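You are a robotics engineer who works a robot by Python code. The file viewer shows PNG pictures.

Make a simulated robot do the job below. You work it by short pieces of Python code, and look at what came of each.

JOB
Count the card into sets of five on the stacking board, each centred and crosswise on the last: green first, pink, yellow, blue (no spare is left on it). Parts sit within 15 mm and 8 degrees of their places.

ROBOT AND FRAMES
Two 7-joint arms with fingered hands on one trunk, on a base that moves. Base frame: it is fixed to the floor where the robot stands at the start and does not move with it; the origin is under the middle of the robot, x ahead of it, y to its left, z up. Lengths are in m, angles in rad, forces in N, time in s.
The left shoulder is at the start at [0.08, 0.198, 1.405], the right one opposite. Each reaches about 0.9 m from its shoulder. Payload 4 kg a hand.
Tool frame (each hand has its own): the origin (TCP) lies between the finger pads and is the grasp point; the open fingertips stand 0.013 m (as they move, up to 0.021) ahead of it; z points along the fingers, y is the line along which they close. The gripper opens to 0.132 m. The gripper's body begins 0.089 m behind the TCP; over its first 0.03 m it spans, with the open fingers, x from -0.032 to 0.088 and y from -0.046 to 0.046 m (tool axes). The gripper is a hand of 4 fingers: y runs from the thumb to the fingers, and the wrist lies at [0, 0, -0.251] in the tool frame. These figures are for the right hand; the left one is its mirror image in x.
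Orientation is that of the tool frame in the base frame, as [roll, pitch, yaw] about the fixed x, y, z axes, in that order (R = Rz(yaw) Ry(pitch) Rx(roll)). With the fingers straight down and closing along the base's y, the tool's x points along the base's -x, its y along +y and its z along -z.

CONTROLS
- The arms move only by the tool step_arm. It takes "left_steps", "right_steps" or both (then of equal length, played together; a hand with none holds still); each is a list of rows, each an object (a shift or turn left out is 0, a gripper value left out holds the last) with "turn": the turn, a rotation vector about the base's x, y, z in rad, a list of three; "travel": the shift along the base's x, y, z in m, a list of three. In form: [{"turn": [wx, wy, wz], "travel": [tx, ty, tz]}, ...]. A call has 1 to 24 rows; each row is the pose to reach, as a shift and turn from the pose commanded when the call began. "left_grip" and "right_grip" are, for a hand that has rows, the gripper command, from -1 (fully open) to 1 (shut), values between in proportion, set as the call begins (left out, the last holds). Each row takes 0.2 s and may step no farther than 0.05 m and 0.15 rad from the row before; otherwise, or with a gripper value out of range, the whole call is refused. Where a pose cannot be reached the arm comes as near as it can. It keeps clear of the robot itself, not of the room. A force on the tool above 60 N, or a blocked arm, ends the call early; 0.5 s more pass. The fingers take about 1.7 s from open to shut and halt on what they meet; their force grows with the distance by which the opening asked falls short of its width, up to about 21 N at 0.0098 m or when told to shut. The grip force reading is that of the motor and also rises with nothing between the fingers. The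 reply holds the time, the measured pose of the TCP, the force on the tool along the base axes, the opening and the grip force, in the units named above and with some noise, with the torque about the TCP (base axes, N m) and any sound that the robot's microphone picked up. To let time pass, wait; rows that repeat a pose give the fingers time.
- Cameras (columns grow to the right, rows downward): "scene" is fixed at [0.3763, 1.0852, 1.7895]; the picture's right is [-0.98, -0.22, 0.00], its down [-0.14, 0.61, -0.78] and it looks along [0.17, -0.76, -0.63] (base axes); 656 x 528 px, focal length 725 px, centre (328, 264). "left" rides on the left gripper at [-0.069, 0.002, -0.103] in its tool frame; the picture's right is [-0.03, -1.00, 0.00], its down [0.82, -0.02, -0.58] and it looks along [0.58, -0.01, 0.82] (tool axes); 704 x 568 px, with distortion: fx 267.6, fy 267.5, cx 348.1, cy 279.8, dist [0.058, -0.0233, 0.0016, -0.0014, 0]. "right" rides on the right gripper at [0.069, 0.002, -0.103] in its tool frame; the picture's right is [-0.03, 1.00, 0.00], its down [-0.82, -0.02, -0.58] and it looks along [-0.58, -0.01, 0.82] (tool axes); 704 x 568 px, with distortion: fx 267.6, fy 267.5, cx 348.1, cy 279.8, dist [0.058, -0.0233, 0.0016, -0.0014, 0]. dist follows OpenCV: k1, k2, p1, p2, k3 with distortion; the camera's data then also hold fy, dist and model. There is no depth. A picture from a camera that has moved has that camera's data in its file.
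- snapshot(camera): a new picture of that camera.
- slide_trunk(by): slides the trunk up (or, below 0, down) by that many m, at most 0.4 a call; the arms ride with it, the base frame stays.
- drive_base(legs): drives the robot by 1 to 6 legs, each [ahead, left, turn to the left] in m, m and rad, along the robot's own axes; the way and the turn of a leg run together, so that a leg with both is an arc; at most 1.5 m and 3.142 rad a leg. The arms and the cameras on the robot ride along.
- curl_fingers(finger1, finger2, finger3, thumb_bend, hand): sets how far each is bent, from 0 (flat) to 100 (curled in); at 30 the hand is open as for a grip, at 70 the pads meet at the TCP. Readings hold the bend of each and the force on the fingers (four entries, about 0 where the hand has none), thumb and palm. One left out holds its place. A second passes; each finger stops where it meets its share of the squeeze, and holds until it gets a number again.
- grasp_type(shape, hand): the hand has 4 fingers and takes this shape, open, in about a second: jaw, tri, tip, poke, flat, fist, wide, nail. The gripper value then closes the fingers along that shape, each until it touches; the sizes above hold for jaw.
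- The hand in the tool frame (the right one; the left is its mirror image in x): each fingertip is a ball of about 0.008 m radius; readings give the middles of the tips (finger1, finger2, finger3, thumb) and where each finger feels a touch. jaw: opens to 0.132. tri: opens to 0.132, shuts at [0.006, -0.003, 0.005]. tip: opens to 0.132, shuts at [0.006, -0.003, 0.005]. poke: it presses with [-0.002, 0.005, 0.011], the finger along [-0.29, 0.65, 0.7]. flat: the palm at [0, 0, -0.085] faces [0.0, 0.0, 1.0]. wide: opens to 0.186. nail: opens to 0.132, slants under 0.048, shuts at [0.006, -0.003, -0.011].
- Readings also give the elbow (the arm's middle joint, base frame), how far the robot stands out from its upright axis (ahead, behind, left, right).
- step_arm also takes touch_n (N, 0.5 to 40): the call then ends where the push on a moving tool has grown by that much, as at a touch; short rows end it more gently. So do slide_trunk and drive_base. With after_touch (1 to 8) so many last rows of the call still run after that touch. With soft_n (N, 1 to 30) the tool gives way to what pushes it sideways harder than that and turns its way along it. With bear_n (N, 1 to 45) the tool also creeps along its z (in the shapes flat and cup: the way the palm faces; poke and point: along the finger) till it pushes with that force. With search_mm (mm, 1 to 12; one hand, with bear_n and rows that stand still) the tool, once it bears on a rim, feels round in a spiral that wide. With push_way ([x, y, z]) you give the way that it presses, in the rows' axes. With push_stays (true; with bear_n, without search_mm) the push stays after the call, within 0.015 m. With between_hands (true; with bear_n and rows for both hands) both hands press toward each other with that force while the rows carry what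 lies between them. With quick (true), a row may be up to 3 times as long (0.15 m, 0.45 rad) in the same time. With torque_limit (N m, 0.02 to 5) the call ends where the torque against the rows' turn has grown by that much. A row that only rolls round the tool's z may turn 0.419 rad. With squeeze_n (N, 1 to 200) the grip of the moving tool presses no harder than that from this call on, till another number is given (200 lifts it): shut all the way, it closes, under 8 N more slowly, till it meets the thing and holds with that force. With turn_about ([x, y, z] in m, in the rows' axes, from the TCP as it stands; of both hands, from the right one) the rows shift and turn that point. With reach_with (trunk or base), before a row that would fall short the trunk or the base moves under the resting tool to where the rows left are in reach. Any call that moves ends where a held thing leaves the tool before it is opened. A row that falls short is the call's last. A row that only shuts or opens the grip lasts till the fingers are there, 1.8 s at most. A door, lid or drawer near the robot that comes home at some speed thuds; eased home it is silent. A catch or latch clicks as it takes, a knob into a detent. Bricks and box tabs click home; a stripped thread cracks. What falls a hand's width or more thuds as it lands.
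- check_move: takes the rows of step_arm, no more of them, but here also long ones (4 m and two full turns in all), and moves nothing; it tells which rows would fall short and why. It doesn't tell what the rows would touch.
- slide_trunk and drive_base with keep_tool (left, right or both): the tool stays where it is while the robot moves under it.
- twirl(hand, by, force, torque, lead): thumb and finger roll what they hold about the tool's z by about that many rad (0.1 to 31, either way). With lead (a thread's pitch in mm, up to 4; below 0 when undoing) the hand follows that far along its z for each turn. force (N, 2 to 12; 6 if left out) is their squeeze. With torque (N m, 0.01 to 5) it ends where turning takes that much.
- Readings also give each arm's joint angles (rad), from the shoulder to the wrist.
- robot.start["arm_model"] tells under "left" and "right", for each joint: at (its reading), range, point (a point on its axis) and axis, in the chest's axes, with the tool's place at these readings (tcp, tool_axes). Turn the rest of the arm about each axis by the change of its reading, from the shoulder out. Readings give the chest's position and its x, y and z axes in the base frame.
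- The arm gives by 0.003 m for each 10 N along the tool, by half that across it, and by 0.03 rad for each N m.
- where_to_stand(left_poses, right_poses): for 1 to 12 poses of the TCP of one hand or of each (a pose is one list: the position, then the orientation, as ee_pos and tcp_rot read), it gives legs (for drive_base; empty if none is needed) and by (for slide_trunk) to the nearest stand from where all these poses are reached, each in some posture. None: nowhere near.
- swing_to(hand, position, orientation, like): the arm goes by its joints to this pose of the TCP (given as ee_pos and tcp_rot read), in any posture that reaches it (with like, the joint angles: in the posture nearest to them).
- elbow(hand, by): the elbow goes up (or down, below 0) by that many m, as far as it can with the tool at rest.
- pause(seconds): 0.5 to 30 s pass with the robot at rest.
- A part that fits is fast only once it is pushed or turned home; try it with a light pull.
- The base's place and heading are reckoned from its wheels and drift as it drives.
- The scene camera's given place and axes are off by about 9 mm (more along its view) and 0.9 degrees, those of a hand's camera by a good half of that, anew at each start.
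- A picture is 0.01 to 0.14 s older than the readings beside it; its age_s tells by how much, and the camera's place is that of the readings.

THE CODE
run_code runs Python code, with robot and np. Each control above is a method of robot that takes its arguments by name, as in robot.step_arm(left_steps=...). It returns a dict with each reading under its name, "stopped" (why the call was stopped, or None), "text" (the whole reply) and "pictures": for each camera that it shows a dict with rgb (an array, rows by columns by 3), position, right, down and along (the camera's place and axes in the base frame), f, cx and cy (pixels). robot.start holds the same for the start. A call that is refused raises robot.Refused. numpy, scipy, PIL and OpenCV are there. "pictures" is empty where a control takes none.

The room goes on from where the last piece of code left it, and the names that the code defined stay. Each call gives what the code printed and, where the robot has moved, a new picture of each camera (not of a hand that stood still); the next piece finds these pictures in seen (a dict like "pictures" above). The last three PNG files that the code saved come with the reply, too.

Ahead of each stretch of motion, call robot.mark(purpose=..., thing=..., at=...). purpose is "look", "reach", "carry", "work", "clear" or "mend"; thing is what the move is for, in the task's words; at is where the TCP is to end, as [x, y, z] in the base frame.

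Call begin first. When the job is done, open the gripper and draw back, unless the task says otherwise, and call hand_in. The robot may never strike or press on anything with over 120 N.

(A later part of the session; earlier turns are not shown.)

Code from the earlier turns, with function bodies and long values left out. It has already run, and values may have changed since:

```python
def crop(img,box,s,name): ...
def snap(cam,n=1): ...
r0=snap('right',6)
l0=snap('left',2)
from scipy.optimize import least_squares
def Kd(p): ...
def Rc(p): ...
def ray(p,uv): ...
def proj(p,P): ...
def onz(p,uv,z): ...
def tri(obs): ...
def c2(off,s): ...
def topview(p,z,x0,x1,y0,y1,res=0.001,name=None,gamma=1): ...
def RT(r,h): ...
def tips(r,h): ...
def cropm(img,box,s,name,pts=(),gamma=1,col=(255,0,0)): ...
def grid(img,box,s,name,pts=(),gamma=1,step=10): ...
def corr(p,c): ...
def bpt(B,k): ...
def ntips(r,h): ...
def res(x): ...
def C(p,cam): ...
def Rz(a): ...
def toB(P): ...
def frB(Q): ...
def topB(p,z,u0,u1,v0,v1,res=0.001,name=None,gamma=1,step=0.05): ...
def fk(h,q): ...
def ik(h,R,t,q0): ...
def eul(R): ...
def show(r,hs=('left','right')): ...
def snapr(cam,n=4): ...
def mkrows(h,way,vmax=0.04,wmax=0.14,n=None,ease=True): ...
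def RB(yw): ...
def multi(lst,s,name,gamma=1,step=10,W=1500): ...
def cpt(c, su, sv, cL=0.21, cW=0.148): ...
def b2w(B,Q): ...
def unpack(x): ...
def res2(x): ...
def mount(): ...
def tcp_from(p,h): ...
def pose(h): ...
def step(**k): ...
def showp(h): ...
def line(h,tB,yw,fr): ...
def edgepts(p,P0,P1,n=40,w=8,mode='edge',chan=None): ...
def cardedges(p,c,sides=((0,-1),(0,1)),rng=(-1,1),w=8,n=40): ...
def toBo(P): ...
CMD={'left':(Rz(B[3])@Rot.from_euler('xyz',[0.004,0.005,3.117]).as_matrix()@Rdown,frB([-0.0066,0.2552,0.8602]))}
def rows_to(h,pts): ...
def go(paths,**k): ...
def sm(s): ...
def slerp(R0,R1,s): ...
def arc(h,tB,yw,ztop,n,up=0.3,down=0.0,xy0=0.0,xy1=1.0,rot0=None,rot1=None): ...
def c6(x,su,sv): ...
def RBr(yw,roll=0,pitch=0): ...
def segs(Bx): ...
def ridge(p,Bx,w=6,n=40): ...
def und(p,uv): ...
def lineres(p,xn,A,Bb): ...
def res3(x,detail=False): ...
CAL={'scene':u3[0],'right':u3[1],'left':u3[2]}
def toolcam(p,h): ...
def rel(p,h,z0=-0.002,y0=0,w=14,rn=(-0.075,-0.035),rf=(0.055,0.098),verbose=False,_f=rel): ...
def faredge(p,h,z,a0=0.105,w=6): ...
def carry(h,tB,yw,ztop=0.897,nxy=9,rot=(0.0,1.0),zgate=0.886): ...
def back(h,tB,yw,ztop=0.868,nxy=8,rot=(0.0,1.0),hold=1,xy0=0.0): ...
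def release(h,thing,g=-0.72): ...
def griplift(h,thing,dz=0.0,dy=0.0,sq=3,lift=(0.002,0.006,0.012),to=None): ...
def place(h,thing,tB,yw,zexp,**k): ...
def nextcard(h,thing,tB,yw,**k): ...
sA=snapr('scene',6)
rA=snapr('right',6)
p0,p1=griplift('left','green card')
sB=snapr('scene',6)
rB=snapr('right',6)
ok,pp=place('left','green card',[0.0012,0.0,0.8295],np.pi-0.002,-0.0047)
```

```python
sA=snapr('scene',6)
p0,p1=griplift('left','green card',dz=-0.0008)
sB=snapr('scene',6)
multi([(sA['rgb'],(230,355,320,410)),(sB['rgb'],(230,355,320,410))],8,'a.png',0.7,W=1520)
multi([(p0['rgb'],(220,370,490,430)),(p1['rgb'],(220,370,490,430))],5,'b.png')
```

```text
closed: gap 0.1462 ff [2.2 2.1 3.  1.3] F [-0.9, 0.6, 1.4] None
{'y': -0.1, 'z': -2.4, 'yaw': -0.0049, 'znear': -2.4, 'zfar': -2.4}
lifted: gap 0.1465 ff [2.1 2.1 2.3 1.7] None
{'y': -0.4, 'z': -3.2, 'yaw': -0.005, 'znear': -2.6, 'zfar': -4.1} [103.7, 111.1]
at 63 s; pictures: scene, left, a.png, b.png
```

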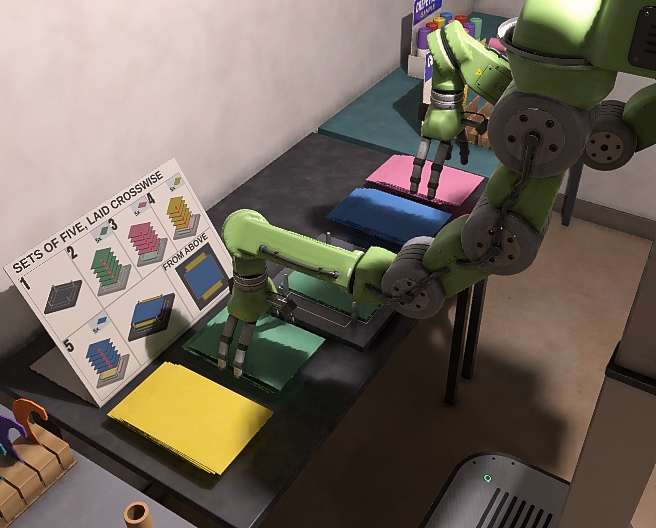

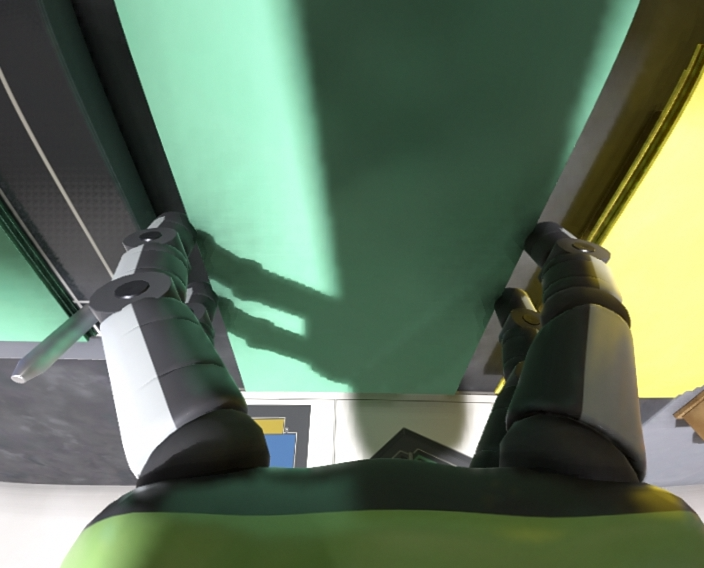

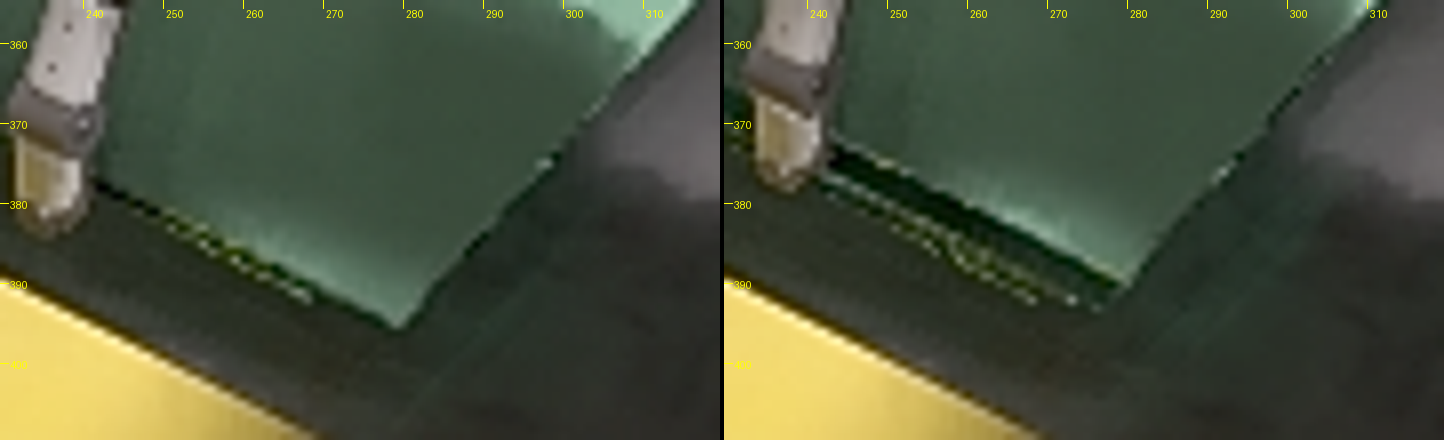

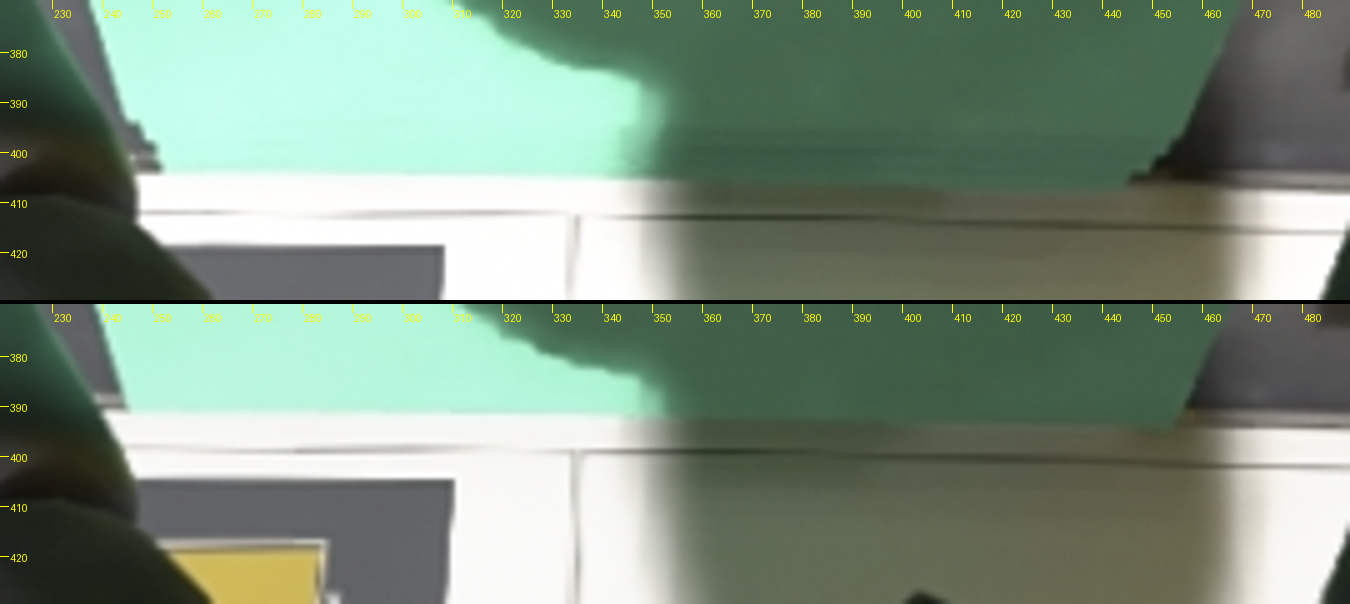

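```python
ok,pp=place('left','green card',[0.0008,0.0,0.830],np.pi+0.002,-0.0032)
if ok:
    robot.mark(purpose='reach',thing='pink card',at=[float(a) for a in frB([0.0,-0.443,0.93])])
    r=robot.grasp_type(shape='wide',hand='right'); show(r,['right'])
    rw=snapr('right',4); CMD['right']=pose('right'); showp('right')
    pl=back('left',[0.010,0.4437,0.895],np.pi+0.003,ztop=0.90,nxy=14,hold=0)[:-2]
    pr=arc('right',[-0.005,-0.443,0.935],0.0,toB(CMD['right'][1])[2],15,up=0,down=0.8)
    print(len(pl),len(pr)); print(robot.check_move(left_steps=rows_to('left',pl),right_steps=rows_to('right',pr))['text'])
    r=go({'left':pl,'right':pr},right_grip=-0.86); show(r); showp('right')
    ra_=snapr('right',6); la_=snapr('left',6); sa_=snapr('scene',8)
    grid(ra_['rgb'],(0,0,704,568),2,'a.png',(),1,50); grid(sa_['rgb'],(220,130,520,370),5,'b.png',(),0.7)
```

```text
at board: gap 0.1468 ff [2.1 1.7 2.6 1.8] F [0.0, 0.7, 0.4] None
left true TCP in B [ 0.0026 -0.0011  0.8318] rpy [-0.0086  0.0001 -3.1404]
{'y': -0.5, 'z': -3.2, 'yaw': -0.0032, 'znear': -3.1, 'zfar': -3.4}
t 68.5 stopped None
right B [-0.141  -0.146   1.0604] rot [ 0.002  0.002 -0.01 ] F [-0.2, 0.1, 0.0] gap 0.186 gf 0.0 ff [0.0, 0.0, 0.1, 0.1, 0.1, 0.0]
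[]
right true TCP in B [-0.1419 -0.1447  1.061 ] rpy [-0.0022  0.0026 -0.0136]
15 15
right hand would fall short: row 6, 7, 8, 9, 10, 11, 12, 13, 14, 15 (row 6: the arm would meet the robot's body; short by 0.02 m and 0.0 rad; another posture of the arm reaches the last pose; with reach_with the robot looks for a place from which the rows are in reach)
left fingertips at the last pose, as now bent (base frame): [[0.708, 0.283, 0.914], [0.743, 0.272, 0.914], [0.804, 0.434, 0.915], [0.77, 0.448, 0.915]]
right fingertips at the last pose, as now bent (base frame): [[0.447, -0.363, 0.947], [0.481, -0.375, 0.948], [0.409, -0.566, 0.947], [0.376, -0.553, 0.949]]
t 71.0 stopped None
left B [0.0039 0.1288 0.899 ] rot [-0.002 -0.01   3.141] F [0.8, -0.6, 0.7] gap 0.1593 gf 0.1 ff [0.1, 0.1, 0.1, 0.0, 0.0, 0.0]
right B [-0.102  -0.2308  1.0479] rot [-0.001  0.002 -0.01 ] F [0.4, -0.1, -0.3] gap 0.1733 gf 0.1 ff [0.0, 0.1, 0.1, 0.0, 0.0, 0.0]
["right hand out of reach, approached as far as the arm can: row 6 (row 6: the arm would meet the robot's body; short by 0.021 m and 0.0 rad)", "left joints allow a turn about the tool's z of: [4.014, -2.094]", "right joints allow a turn about the tool's z of: [2.793, 0.0]"]
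right true TCP in B [-0.1029 -0.2308  1.0502] rpy [-0.0008  0.0014 -0.0129]
at 71 s; pictures: scene, right, left, a.png, b.png
```

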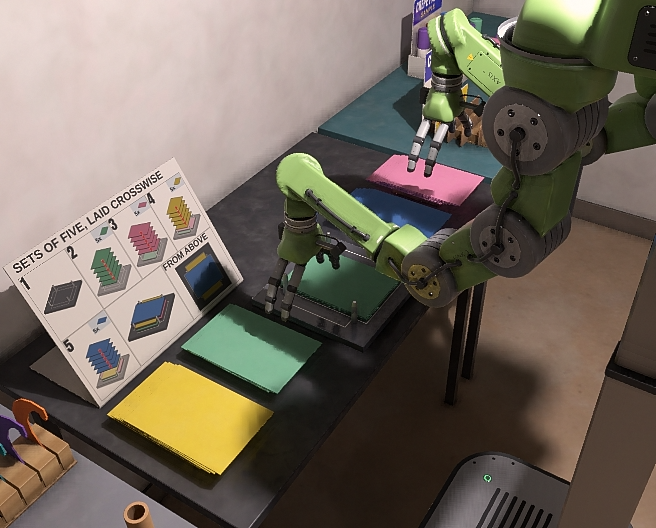

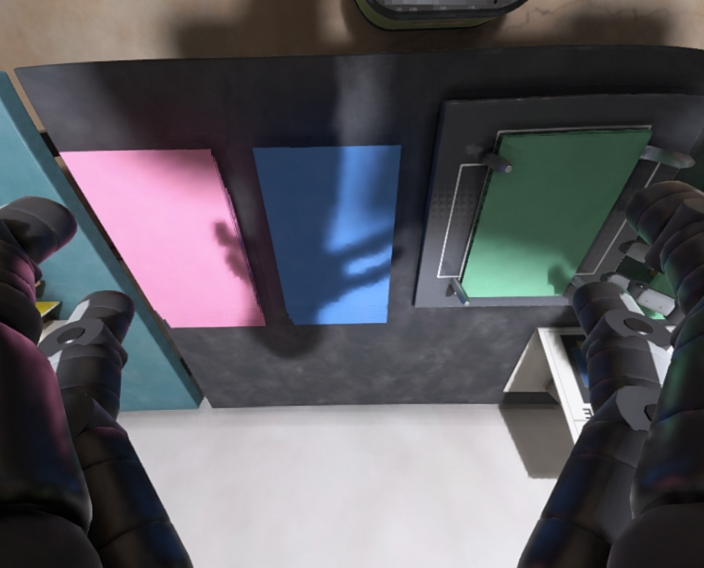

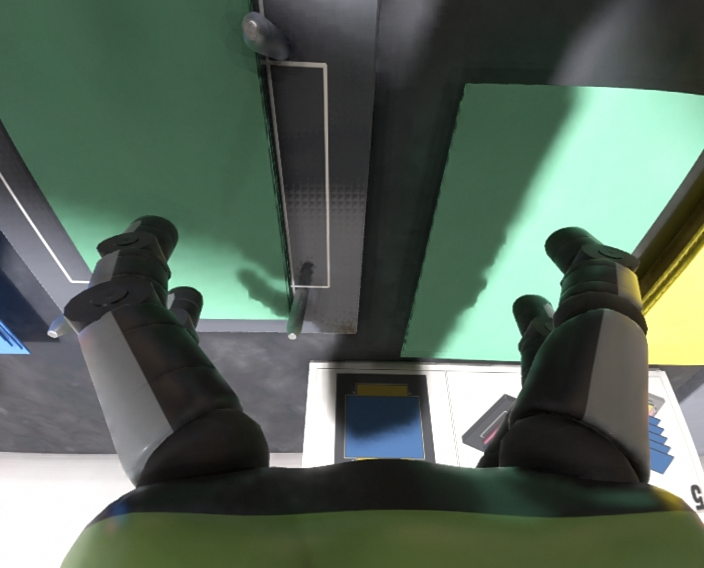

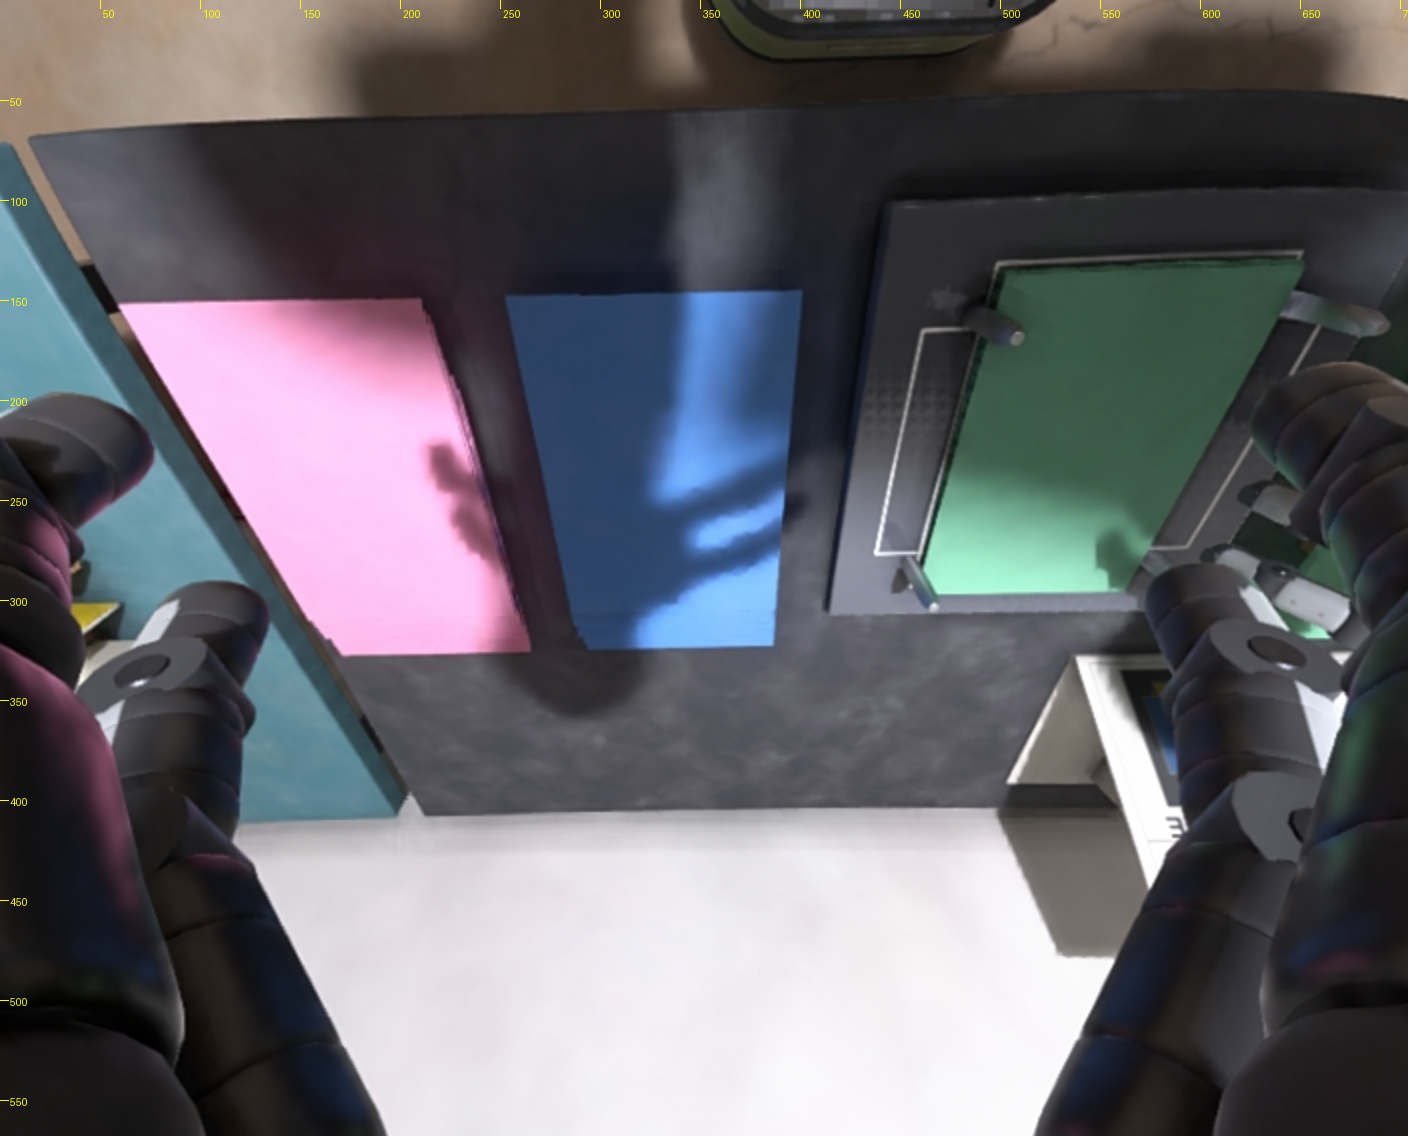

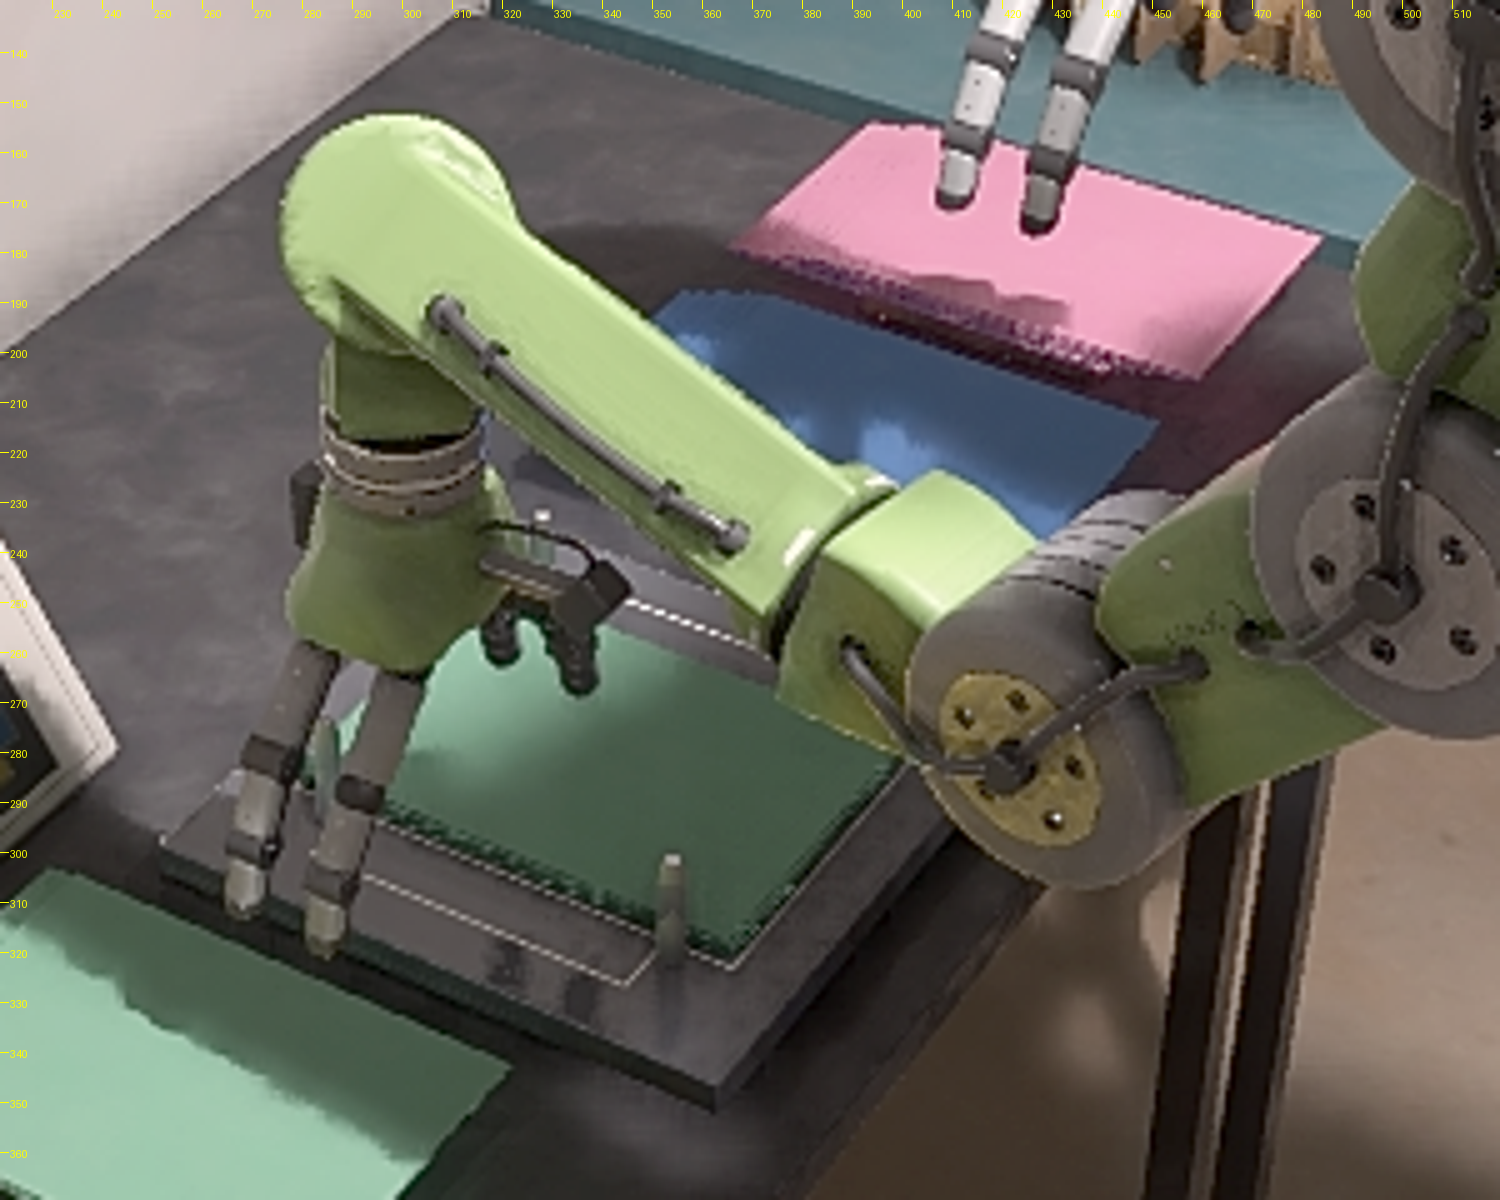

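```python
print(r['right_joint angles'],r['right_elbow'],r['left_joint angles'])
CMD['left']=(pl[5][1],frB(pl[5][0])); print(pl[5][0],pr[5][0],pr[4][0]); showp('left')
CMD['right']=pose('right')
def path_r(zf,n=11):
    R0,t0=CMD['right']; a=toB(t0); b=np.array([-0.005,-0.443,0.92]); out=[]
    for i in range(1,n+1):
        s=i/n; p=a+(b-a)*sm(s); p[2]=a[2]+(b[2]-a[2])*zf(s); out.append((p,slerp(R0,RBr(0),sm(s))))
    return out
for nm,zf in (('same',sm),('early',lambda s:np.sin(np.pi/2*min(1,s/0.7)))):
    print(nm,robot.check_move(right_steps=rows_to('right',path_r(zf)))['text'])
multi([(ra_['rgb'],b) for b in [(45,135,90,170),(190,135,270,175),(380,130,420,165),(145,295,190,335),(245,295,305,335),(365,295,405,335)]],8,'a.png',0.8)
```

```text
[0.119, -0.763, 1.569, 1.23, 1.927, 2.773, 0.237] [0.1582, -0.0978, 1.1978] [-0.176, 0.028, 0.501, 1.286, 2.307, 2.281, 0.927]
[0.0035 0.1294 0.9   ] [-0.0937 -0.2497  1.0413] [-0.1064 -0.222   1.0517]
left true TCP in B [0.0037 0.1274 0.9012] rpy [-0.0058 -0.0009 -3.1413]
same right hand would fall short: row 1, 2, 3, 4, 5, 6, 7, 8, 9, 10, 11 (row 1: the arm would meet the robot's body; short by 0.007 m and 0.0 rad; another posture of the arm reaches the last pose; with reach_with the robot looks for a place from which the rows are in reach)
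right fingertips at the last pose, as now bent (base frame): [[0.444, -0.372, 0.926], [0.478, -0.384, 0.926], [0.413, -0.56, 0.926], [0.379, -0.548, 0.927]]
early every row is in reach
right fingertips at the last pose, as now bent (base frame): [[0.444, -0.372, 0.926], [0.478, -0.384, 0.926], [0.413, -0.56, 0.926], [0.379, -0.548, 0.927]]
at 71 s; pictures: scene, a.png
```

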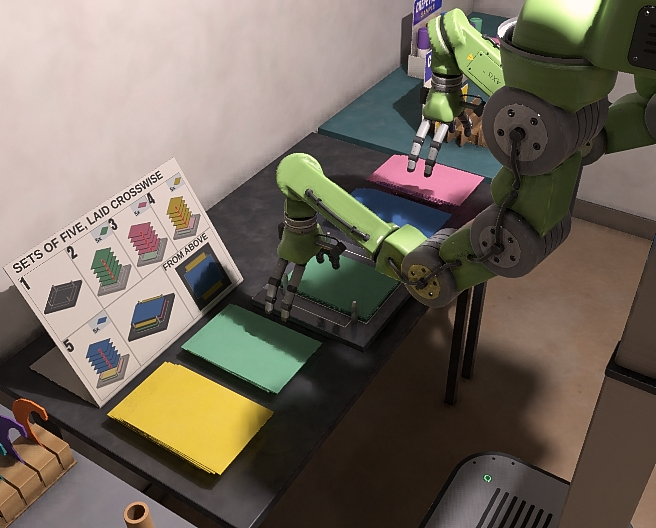

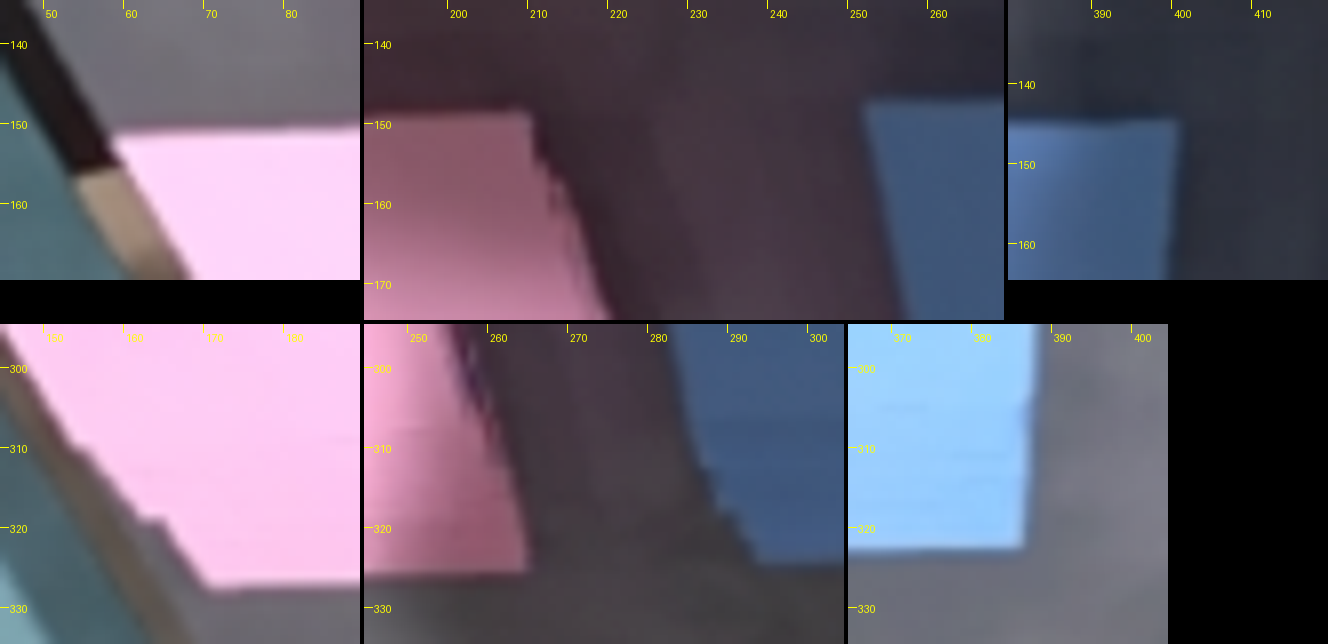

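```python
pc=C(ra_,'right')
for z in (0.8385,0.84,0.8415): print(z,[toB(onz(pc,q,z))[:2] for q in [(58.2,151.0),(210.3,148.5),(251.8,147.2),(400.8,144.6)]])
pr=path_r(lambda s:np.sin(np.pi/2*min(1,s/0.7)))
pl=arc('left',[0.010,0.4437,0.895],np.pi+0.003,0.90,11,up=0,down=0.4)
txt=robot.check_move(left_steps=rows_to('left',pl),right_steps=rows_to('right',pr))['text']; print(txt)
if 'every row' in txt:
    robot.mark(purpose='reach',thing='pink card',at=[float(a) for a in frB(pr[-1][0])])
    r=go({'left':pl,'right':pr}); show(r); showp('right'); showp('left'); print(r['right_joint angles'])
    rb_=snapr('right',6); lb_=snapr('left',6); sb_=snapr('scene',8)
    grid(rb_['rgb'],(0,0,704,568),2,'a.png',(),1,50)
```

```text
0.8385 [array([-0.1054, -0.5188]), array([-0.1046, -0.3691]), array([-0.1051, -0.3279]), array([-0.1035, -0.1797])]
0.84 [array([-0.1057, -0.5174]), array([-0.1048, -0.3684]), array([-0.1053, -0.3274]), array([-0.1037, -0.18  ])]
0.8415 [array([-0.1059, -0.5159]), array([-0.1051, -0.3677]), array([-0.1056, -0.3269]), array([-0.104 , -0.1802])]
every row is in reach
left fingertips at the last pose, as now bent (base frame): [[0.708, 0.283, 0.898], [0.743, 0.272, 0.898], [0.804, 0.434, 0.899], [0.77, 0.448, 0.899]]
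right fingertips at the last pose, as now bent (base frame): [[0.444, -0.372, 0.926], [0.478, -0.384, 0.926], [0.413, -0.56, 0.926], [0.379, -0.548, 0.927]]
t 73.8 stopped None
left B [0.0091 0.444  0.8949] rot [-0.    -0.004  3.142] F [0.7, 0.4, -0.5] gap 0.1593 gf 0.1 ff [0.0, 0.0, 0.0, 0.0, 0.1, 0.0]
right B [-0.0044 -0.4447  0.9196] rot [0.002 0.    0.01 ] F [0.2, 0.1, -0.3] gap 0.1733 gf 0.0 ff [0.1, 0.0, 0.0, 0.0, 0.0, 0.0]
["left joints allow a turn about the tool's z of: [3.491, -2.618]", "right joints allow a turn about the tool's z of: [2.793, -3.491]"]
right true TCP in B [-0.0038 -0.445   0.9187] rpy [ 0.0016 -0.0001  0.0064]
left true TCP in B [0.0091 0.4443 0.8954] rpy [-0.0039 -0.0014 -3.141 ]
[0.545, 0.14, 0.773, 0.803, 2.414, 2.124, 0.278]
at 74 s; pictures: scene, right, left, a.png
```

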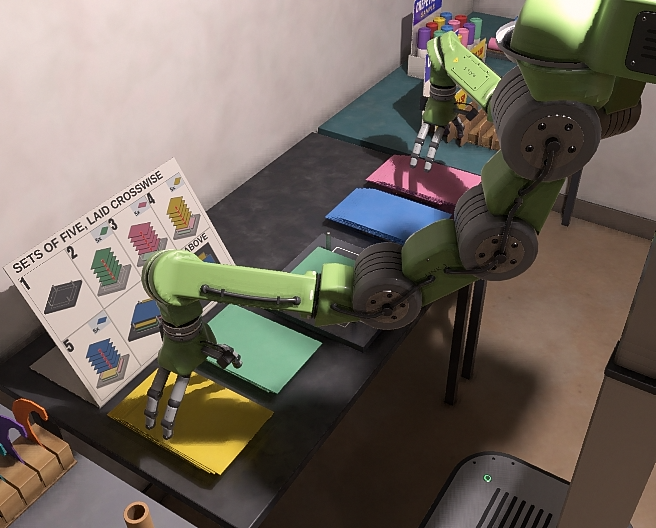

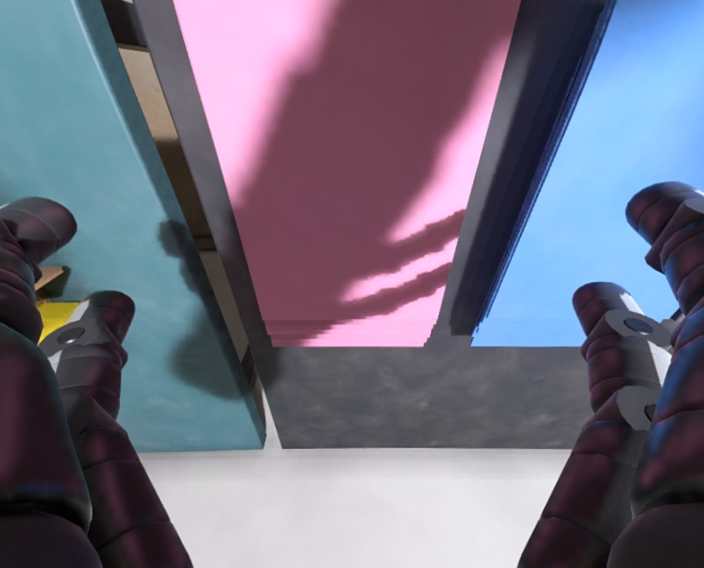

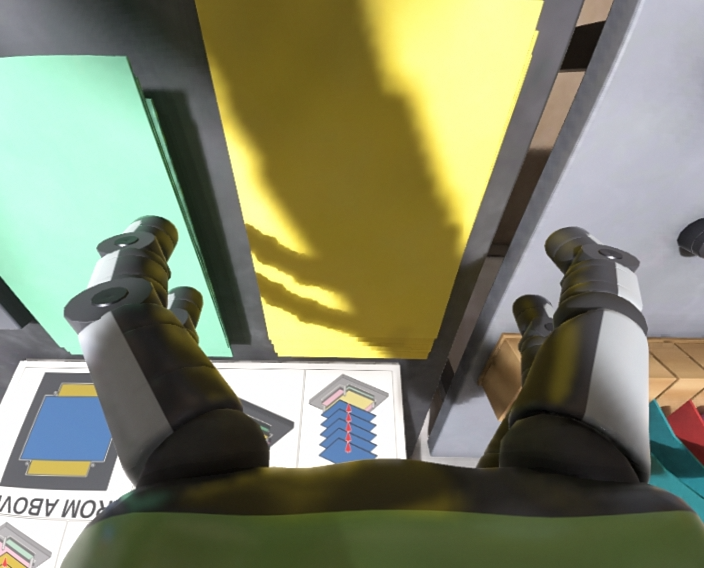

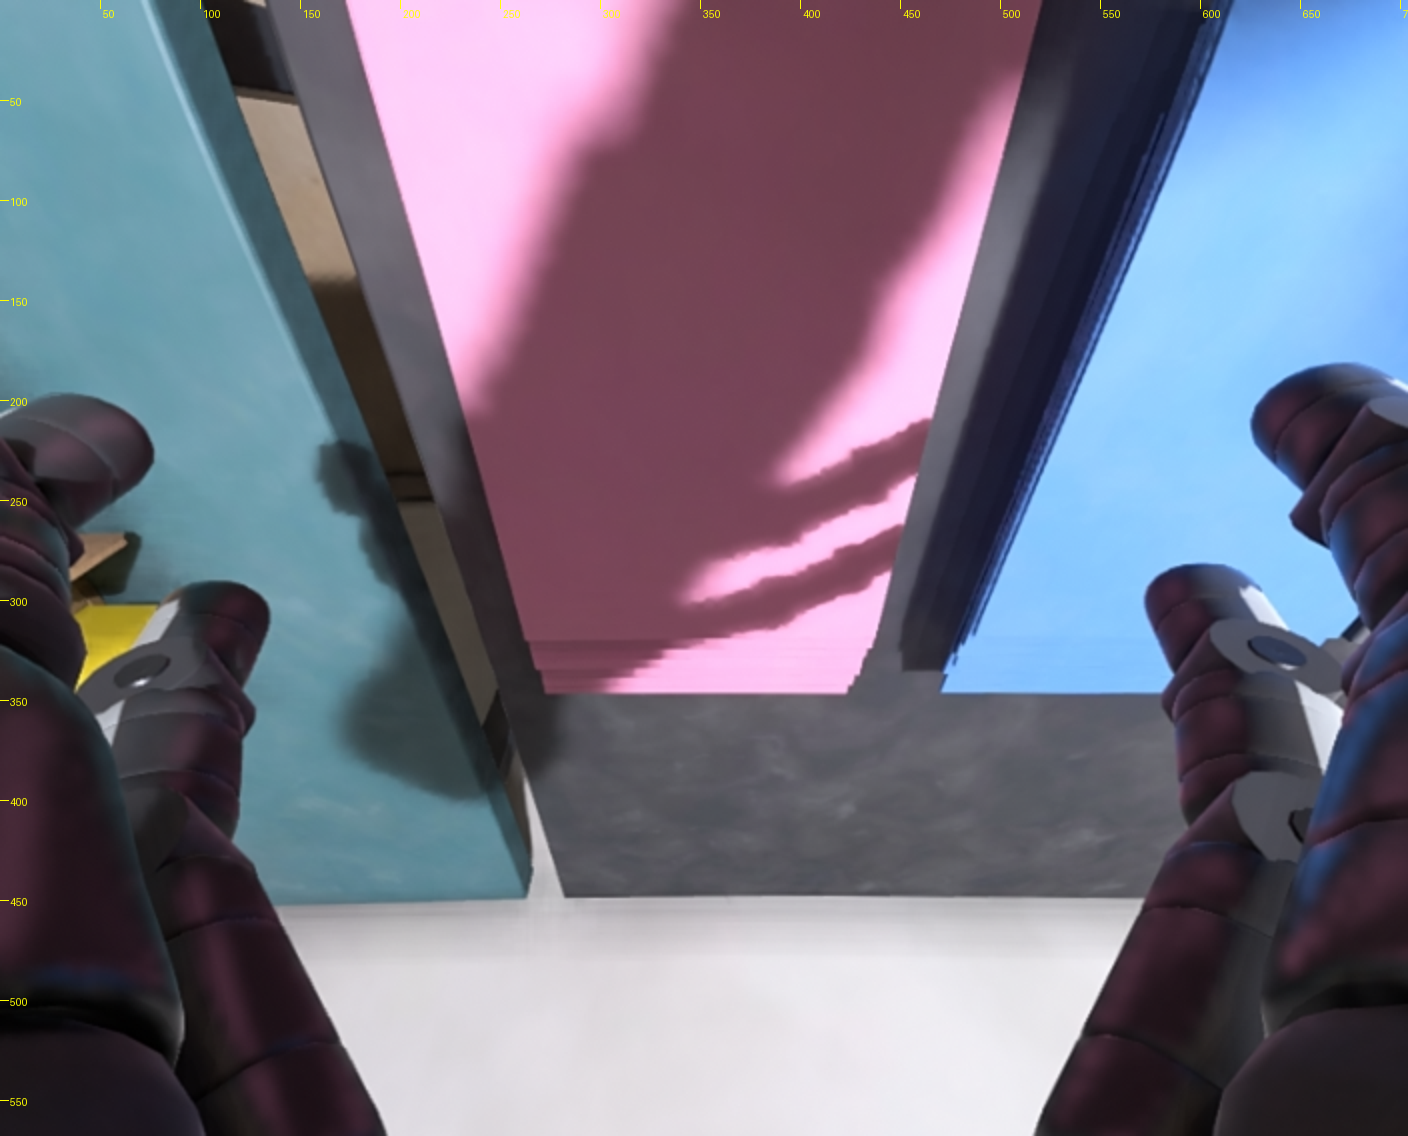

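```python
print(rel(rb_,'right',z0=-0.079,y0=0.002,w=10,verbose=True,rn=(-0.06,-0.02),rf=(0.06,0.098)))
multi([(l0['rgb'],(120,200,250,320)),(l0['rgb'],(470,205,600,325))],6,'a.png',0.6,W=1600)
multi([(r0['rgb'],(40,170,210,410)),(r0['rgb'],(495,160,704,400))],4,'b.png',0.45,W=1600)
```

```text
{-1: [[-74.0, -74.0, -74.0, -74.0, -74.0, -74.0, -74.0, -74.0, -74.0, -74.1, -74.1, -74.1], [-75.2, -75.3, -75.3, -75.3, -75.4, -75.5, -75.5, -75.6, -75.6, -75.6, -75.6, -75.7]], 1: [[73.9, 73.9, 73.9, 73.9, 73.8, 73.8, 73.8, 73.8, 73.8, 73.7, 73.7, 73.7], [72.9, 72.6, 72.6, 72.7, 72.7, 72.7, 72.7, 72.6, 72.6, 72.7, 72.7, 72.6]]}
{'y': -0.5, 'z': -80.2, 'yaw': -0.011, 'znear': -80.3, 'zfar': -80.0}
at 74 s; pictures: a.png, b.png
```

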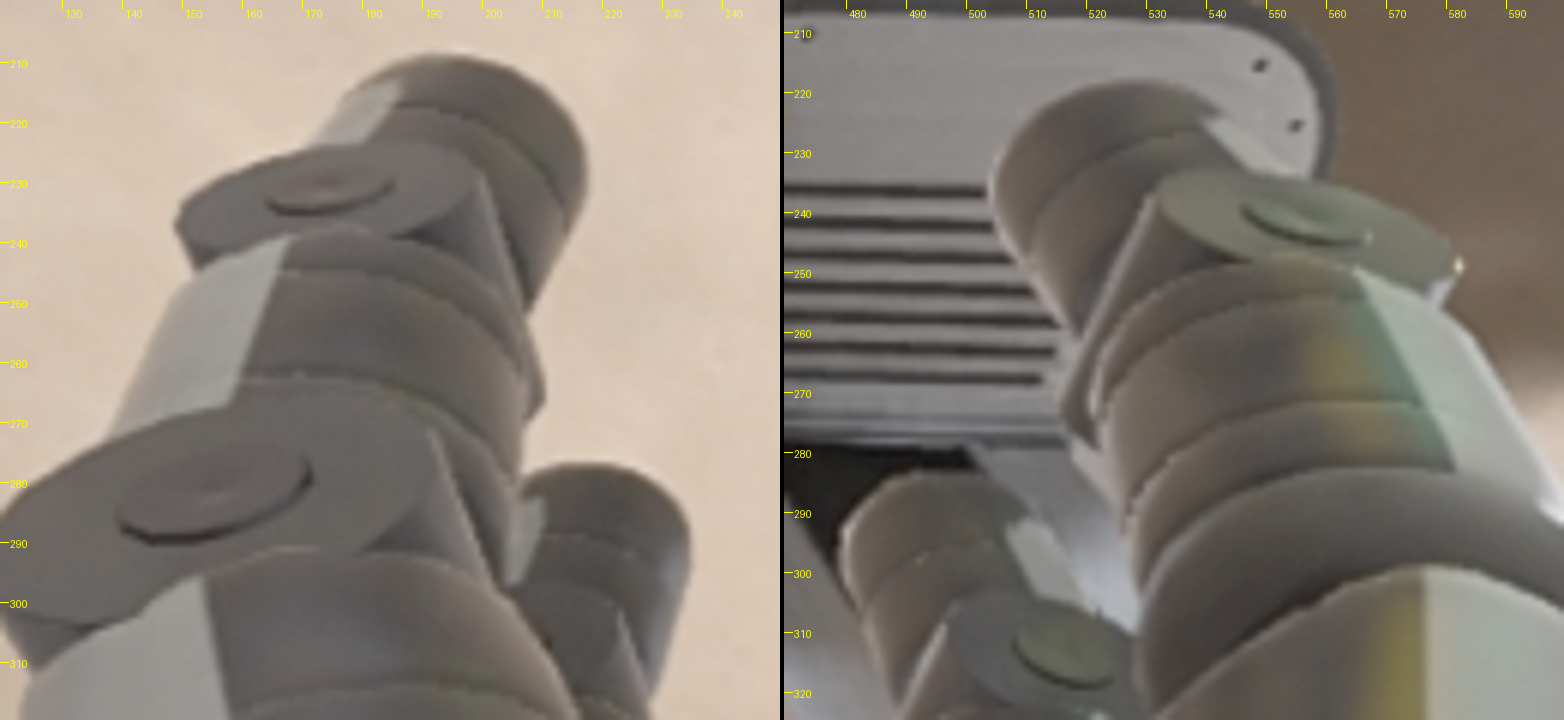

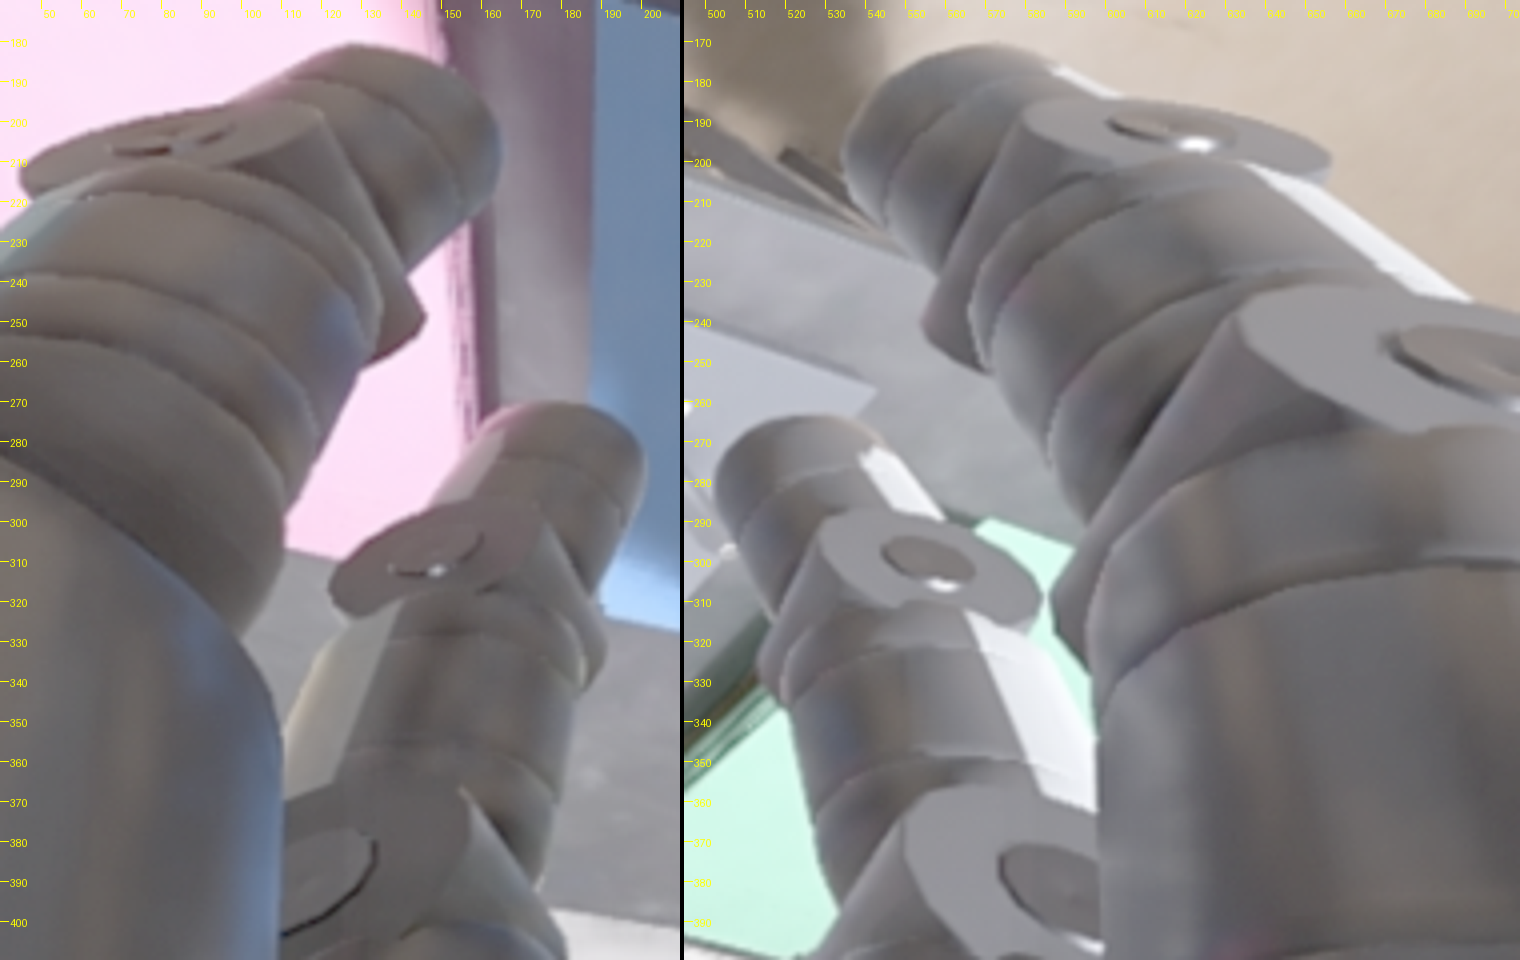

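```python
qL,_=toolcam(l0,'left'); qR,_=toolcam(r0,'right'); print(qL['position'],qR['position'])
def hub(x,far,s): return np.array([x[0]+0.036*far,x[1]*s+x[3],x[2]])
oL=[(0,-1,(174.7,231.8)),(0,1,(556.5,241.0)),(1,1,(516.5,312.5))]; oR=[(0,-1,(82.5,203.5)),(1,-1,(148.8,307)),(0,1,(616.5,191.5)),(1,1,(555.8,300))]
def rh(x):
    q=dict(qR); q['position']=qR['position']+x[4:7]
    return np.concatenate([proj(qL,hub(x,a,b))[0]-uv for a,b,uv in oL]+[proj(q,hub(x,a,b))[0]-uv for a,b,uv in oR])
fh=least_squares(rh,[-0.028,0.07,0.015,0,0,0,0]); print(fh.x*1000,fh.fun,np.sqrt(np.diag(np.linalg.inv(fh.jac.T@fh.jac)))*500)
```

```text
[-0.0717 -0.0081  0.106 ] [-0.0511  0.0005  0.0851]
[-27.5753  68.7131  16.6272   0.3923  -1.0636   0.5381   1.6969] [ 0.2317 -1.1115 -0.3799 -0.021   0.1724  1.4032  0.9796 -1.6337 -1.4971 -1.2138  0.4946  1.8386 -0.4056  0.874 ] [0.2299 0.2706 0.3709 0.1138 0.152  0.1344 0.1901]
at 74 s; pictures: none, as the robot has not moved
```

```python
CAL['right']=CAL['right'].copy(); q0=dict(r0); R_,t_=tcp_from(r0,'right'); F=R_@np.diag([-1.,1,-1]); CAL['right'][:3]+=Rc(r0).T@(F@fh.x[4:7])
print(toolcam(r0,'right')[0]['position'], rel(rb_,'right',z0=-0.079,y0=0.0,w=10,rn=(-0.06,-0.02),rf=(0.06,0.098)))
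print(rel(lb_,'left',z0=-0.057,y0=0.0,w=10,rn=(-0.085,-0.03),rf=(0.06,0.098),verbose=True))
grid(rb_['rgb'],(250,300,450,355),7,'a.png',(),1); grid(lb_['rgb'],(250,315,460,370),7,'b.png',(),1.5)
multi([(ra_['rgb'],(200,140,275,335)),(rb_['rgb'],(460,40,610,350))],4,'c.png',0.8)
```

```text
[-0.0522  0.0011  0.0868] {'y': -0.0, 'z': -78.5, 'yaw': -0.011, 'znear': -78.6, 'zfar': -78.2}
{-1: [[-73.2, -73.2, -73.1, -73.1, -73.0, -73.0, -73.0, -73.0, -73.0, -73.1, -73.0, -73.0], [-72.6, -72.6, -72.6, -72.6, -72.6, -72.7, -72.6, -72.6, -72.7, -72.6, -72.6, -72.6]], 1: [[75.8, 76.0, 75.9, 75.9, 75.8, 75.7, 75.5, 75.5, 75.4, 75.4, 75.3, 75.2], [74.7, 74.6, 74.5, 74.5, 74.6, 74.7, 74.7, 74.8, 74.8, 74.8, 74.8, 74.7]]}
{'y': 1.2, 'z': -56.9, 'yaw': -0.001, 'znear': -56.3, 'zfar': -57.7}
at 74 s; pictures: a.png, b.png, c.png
```

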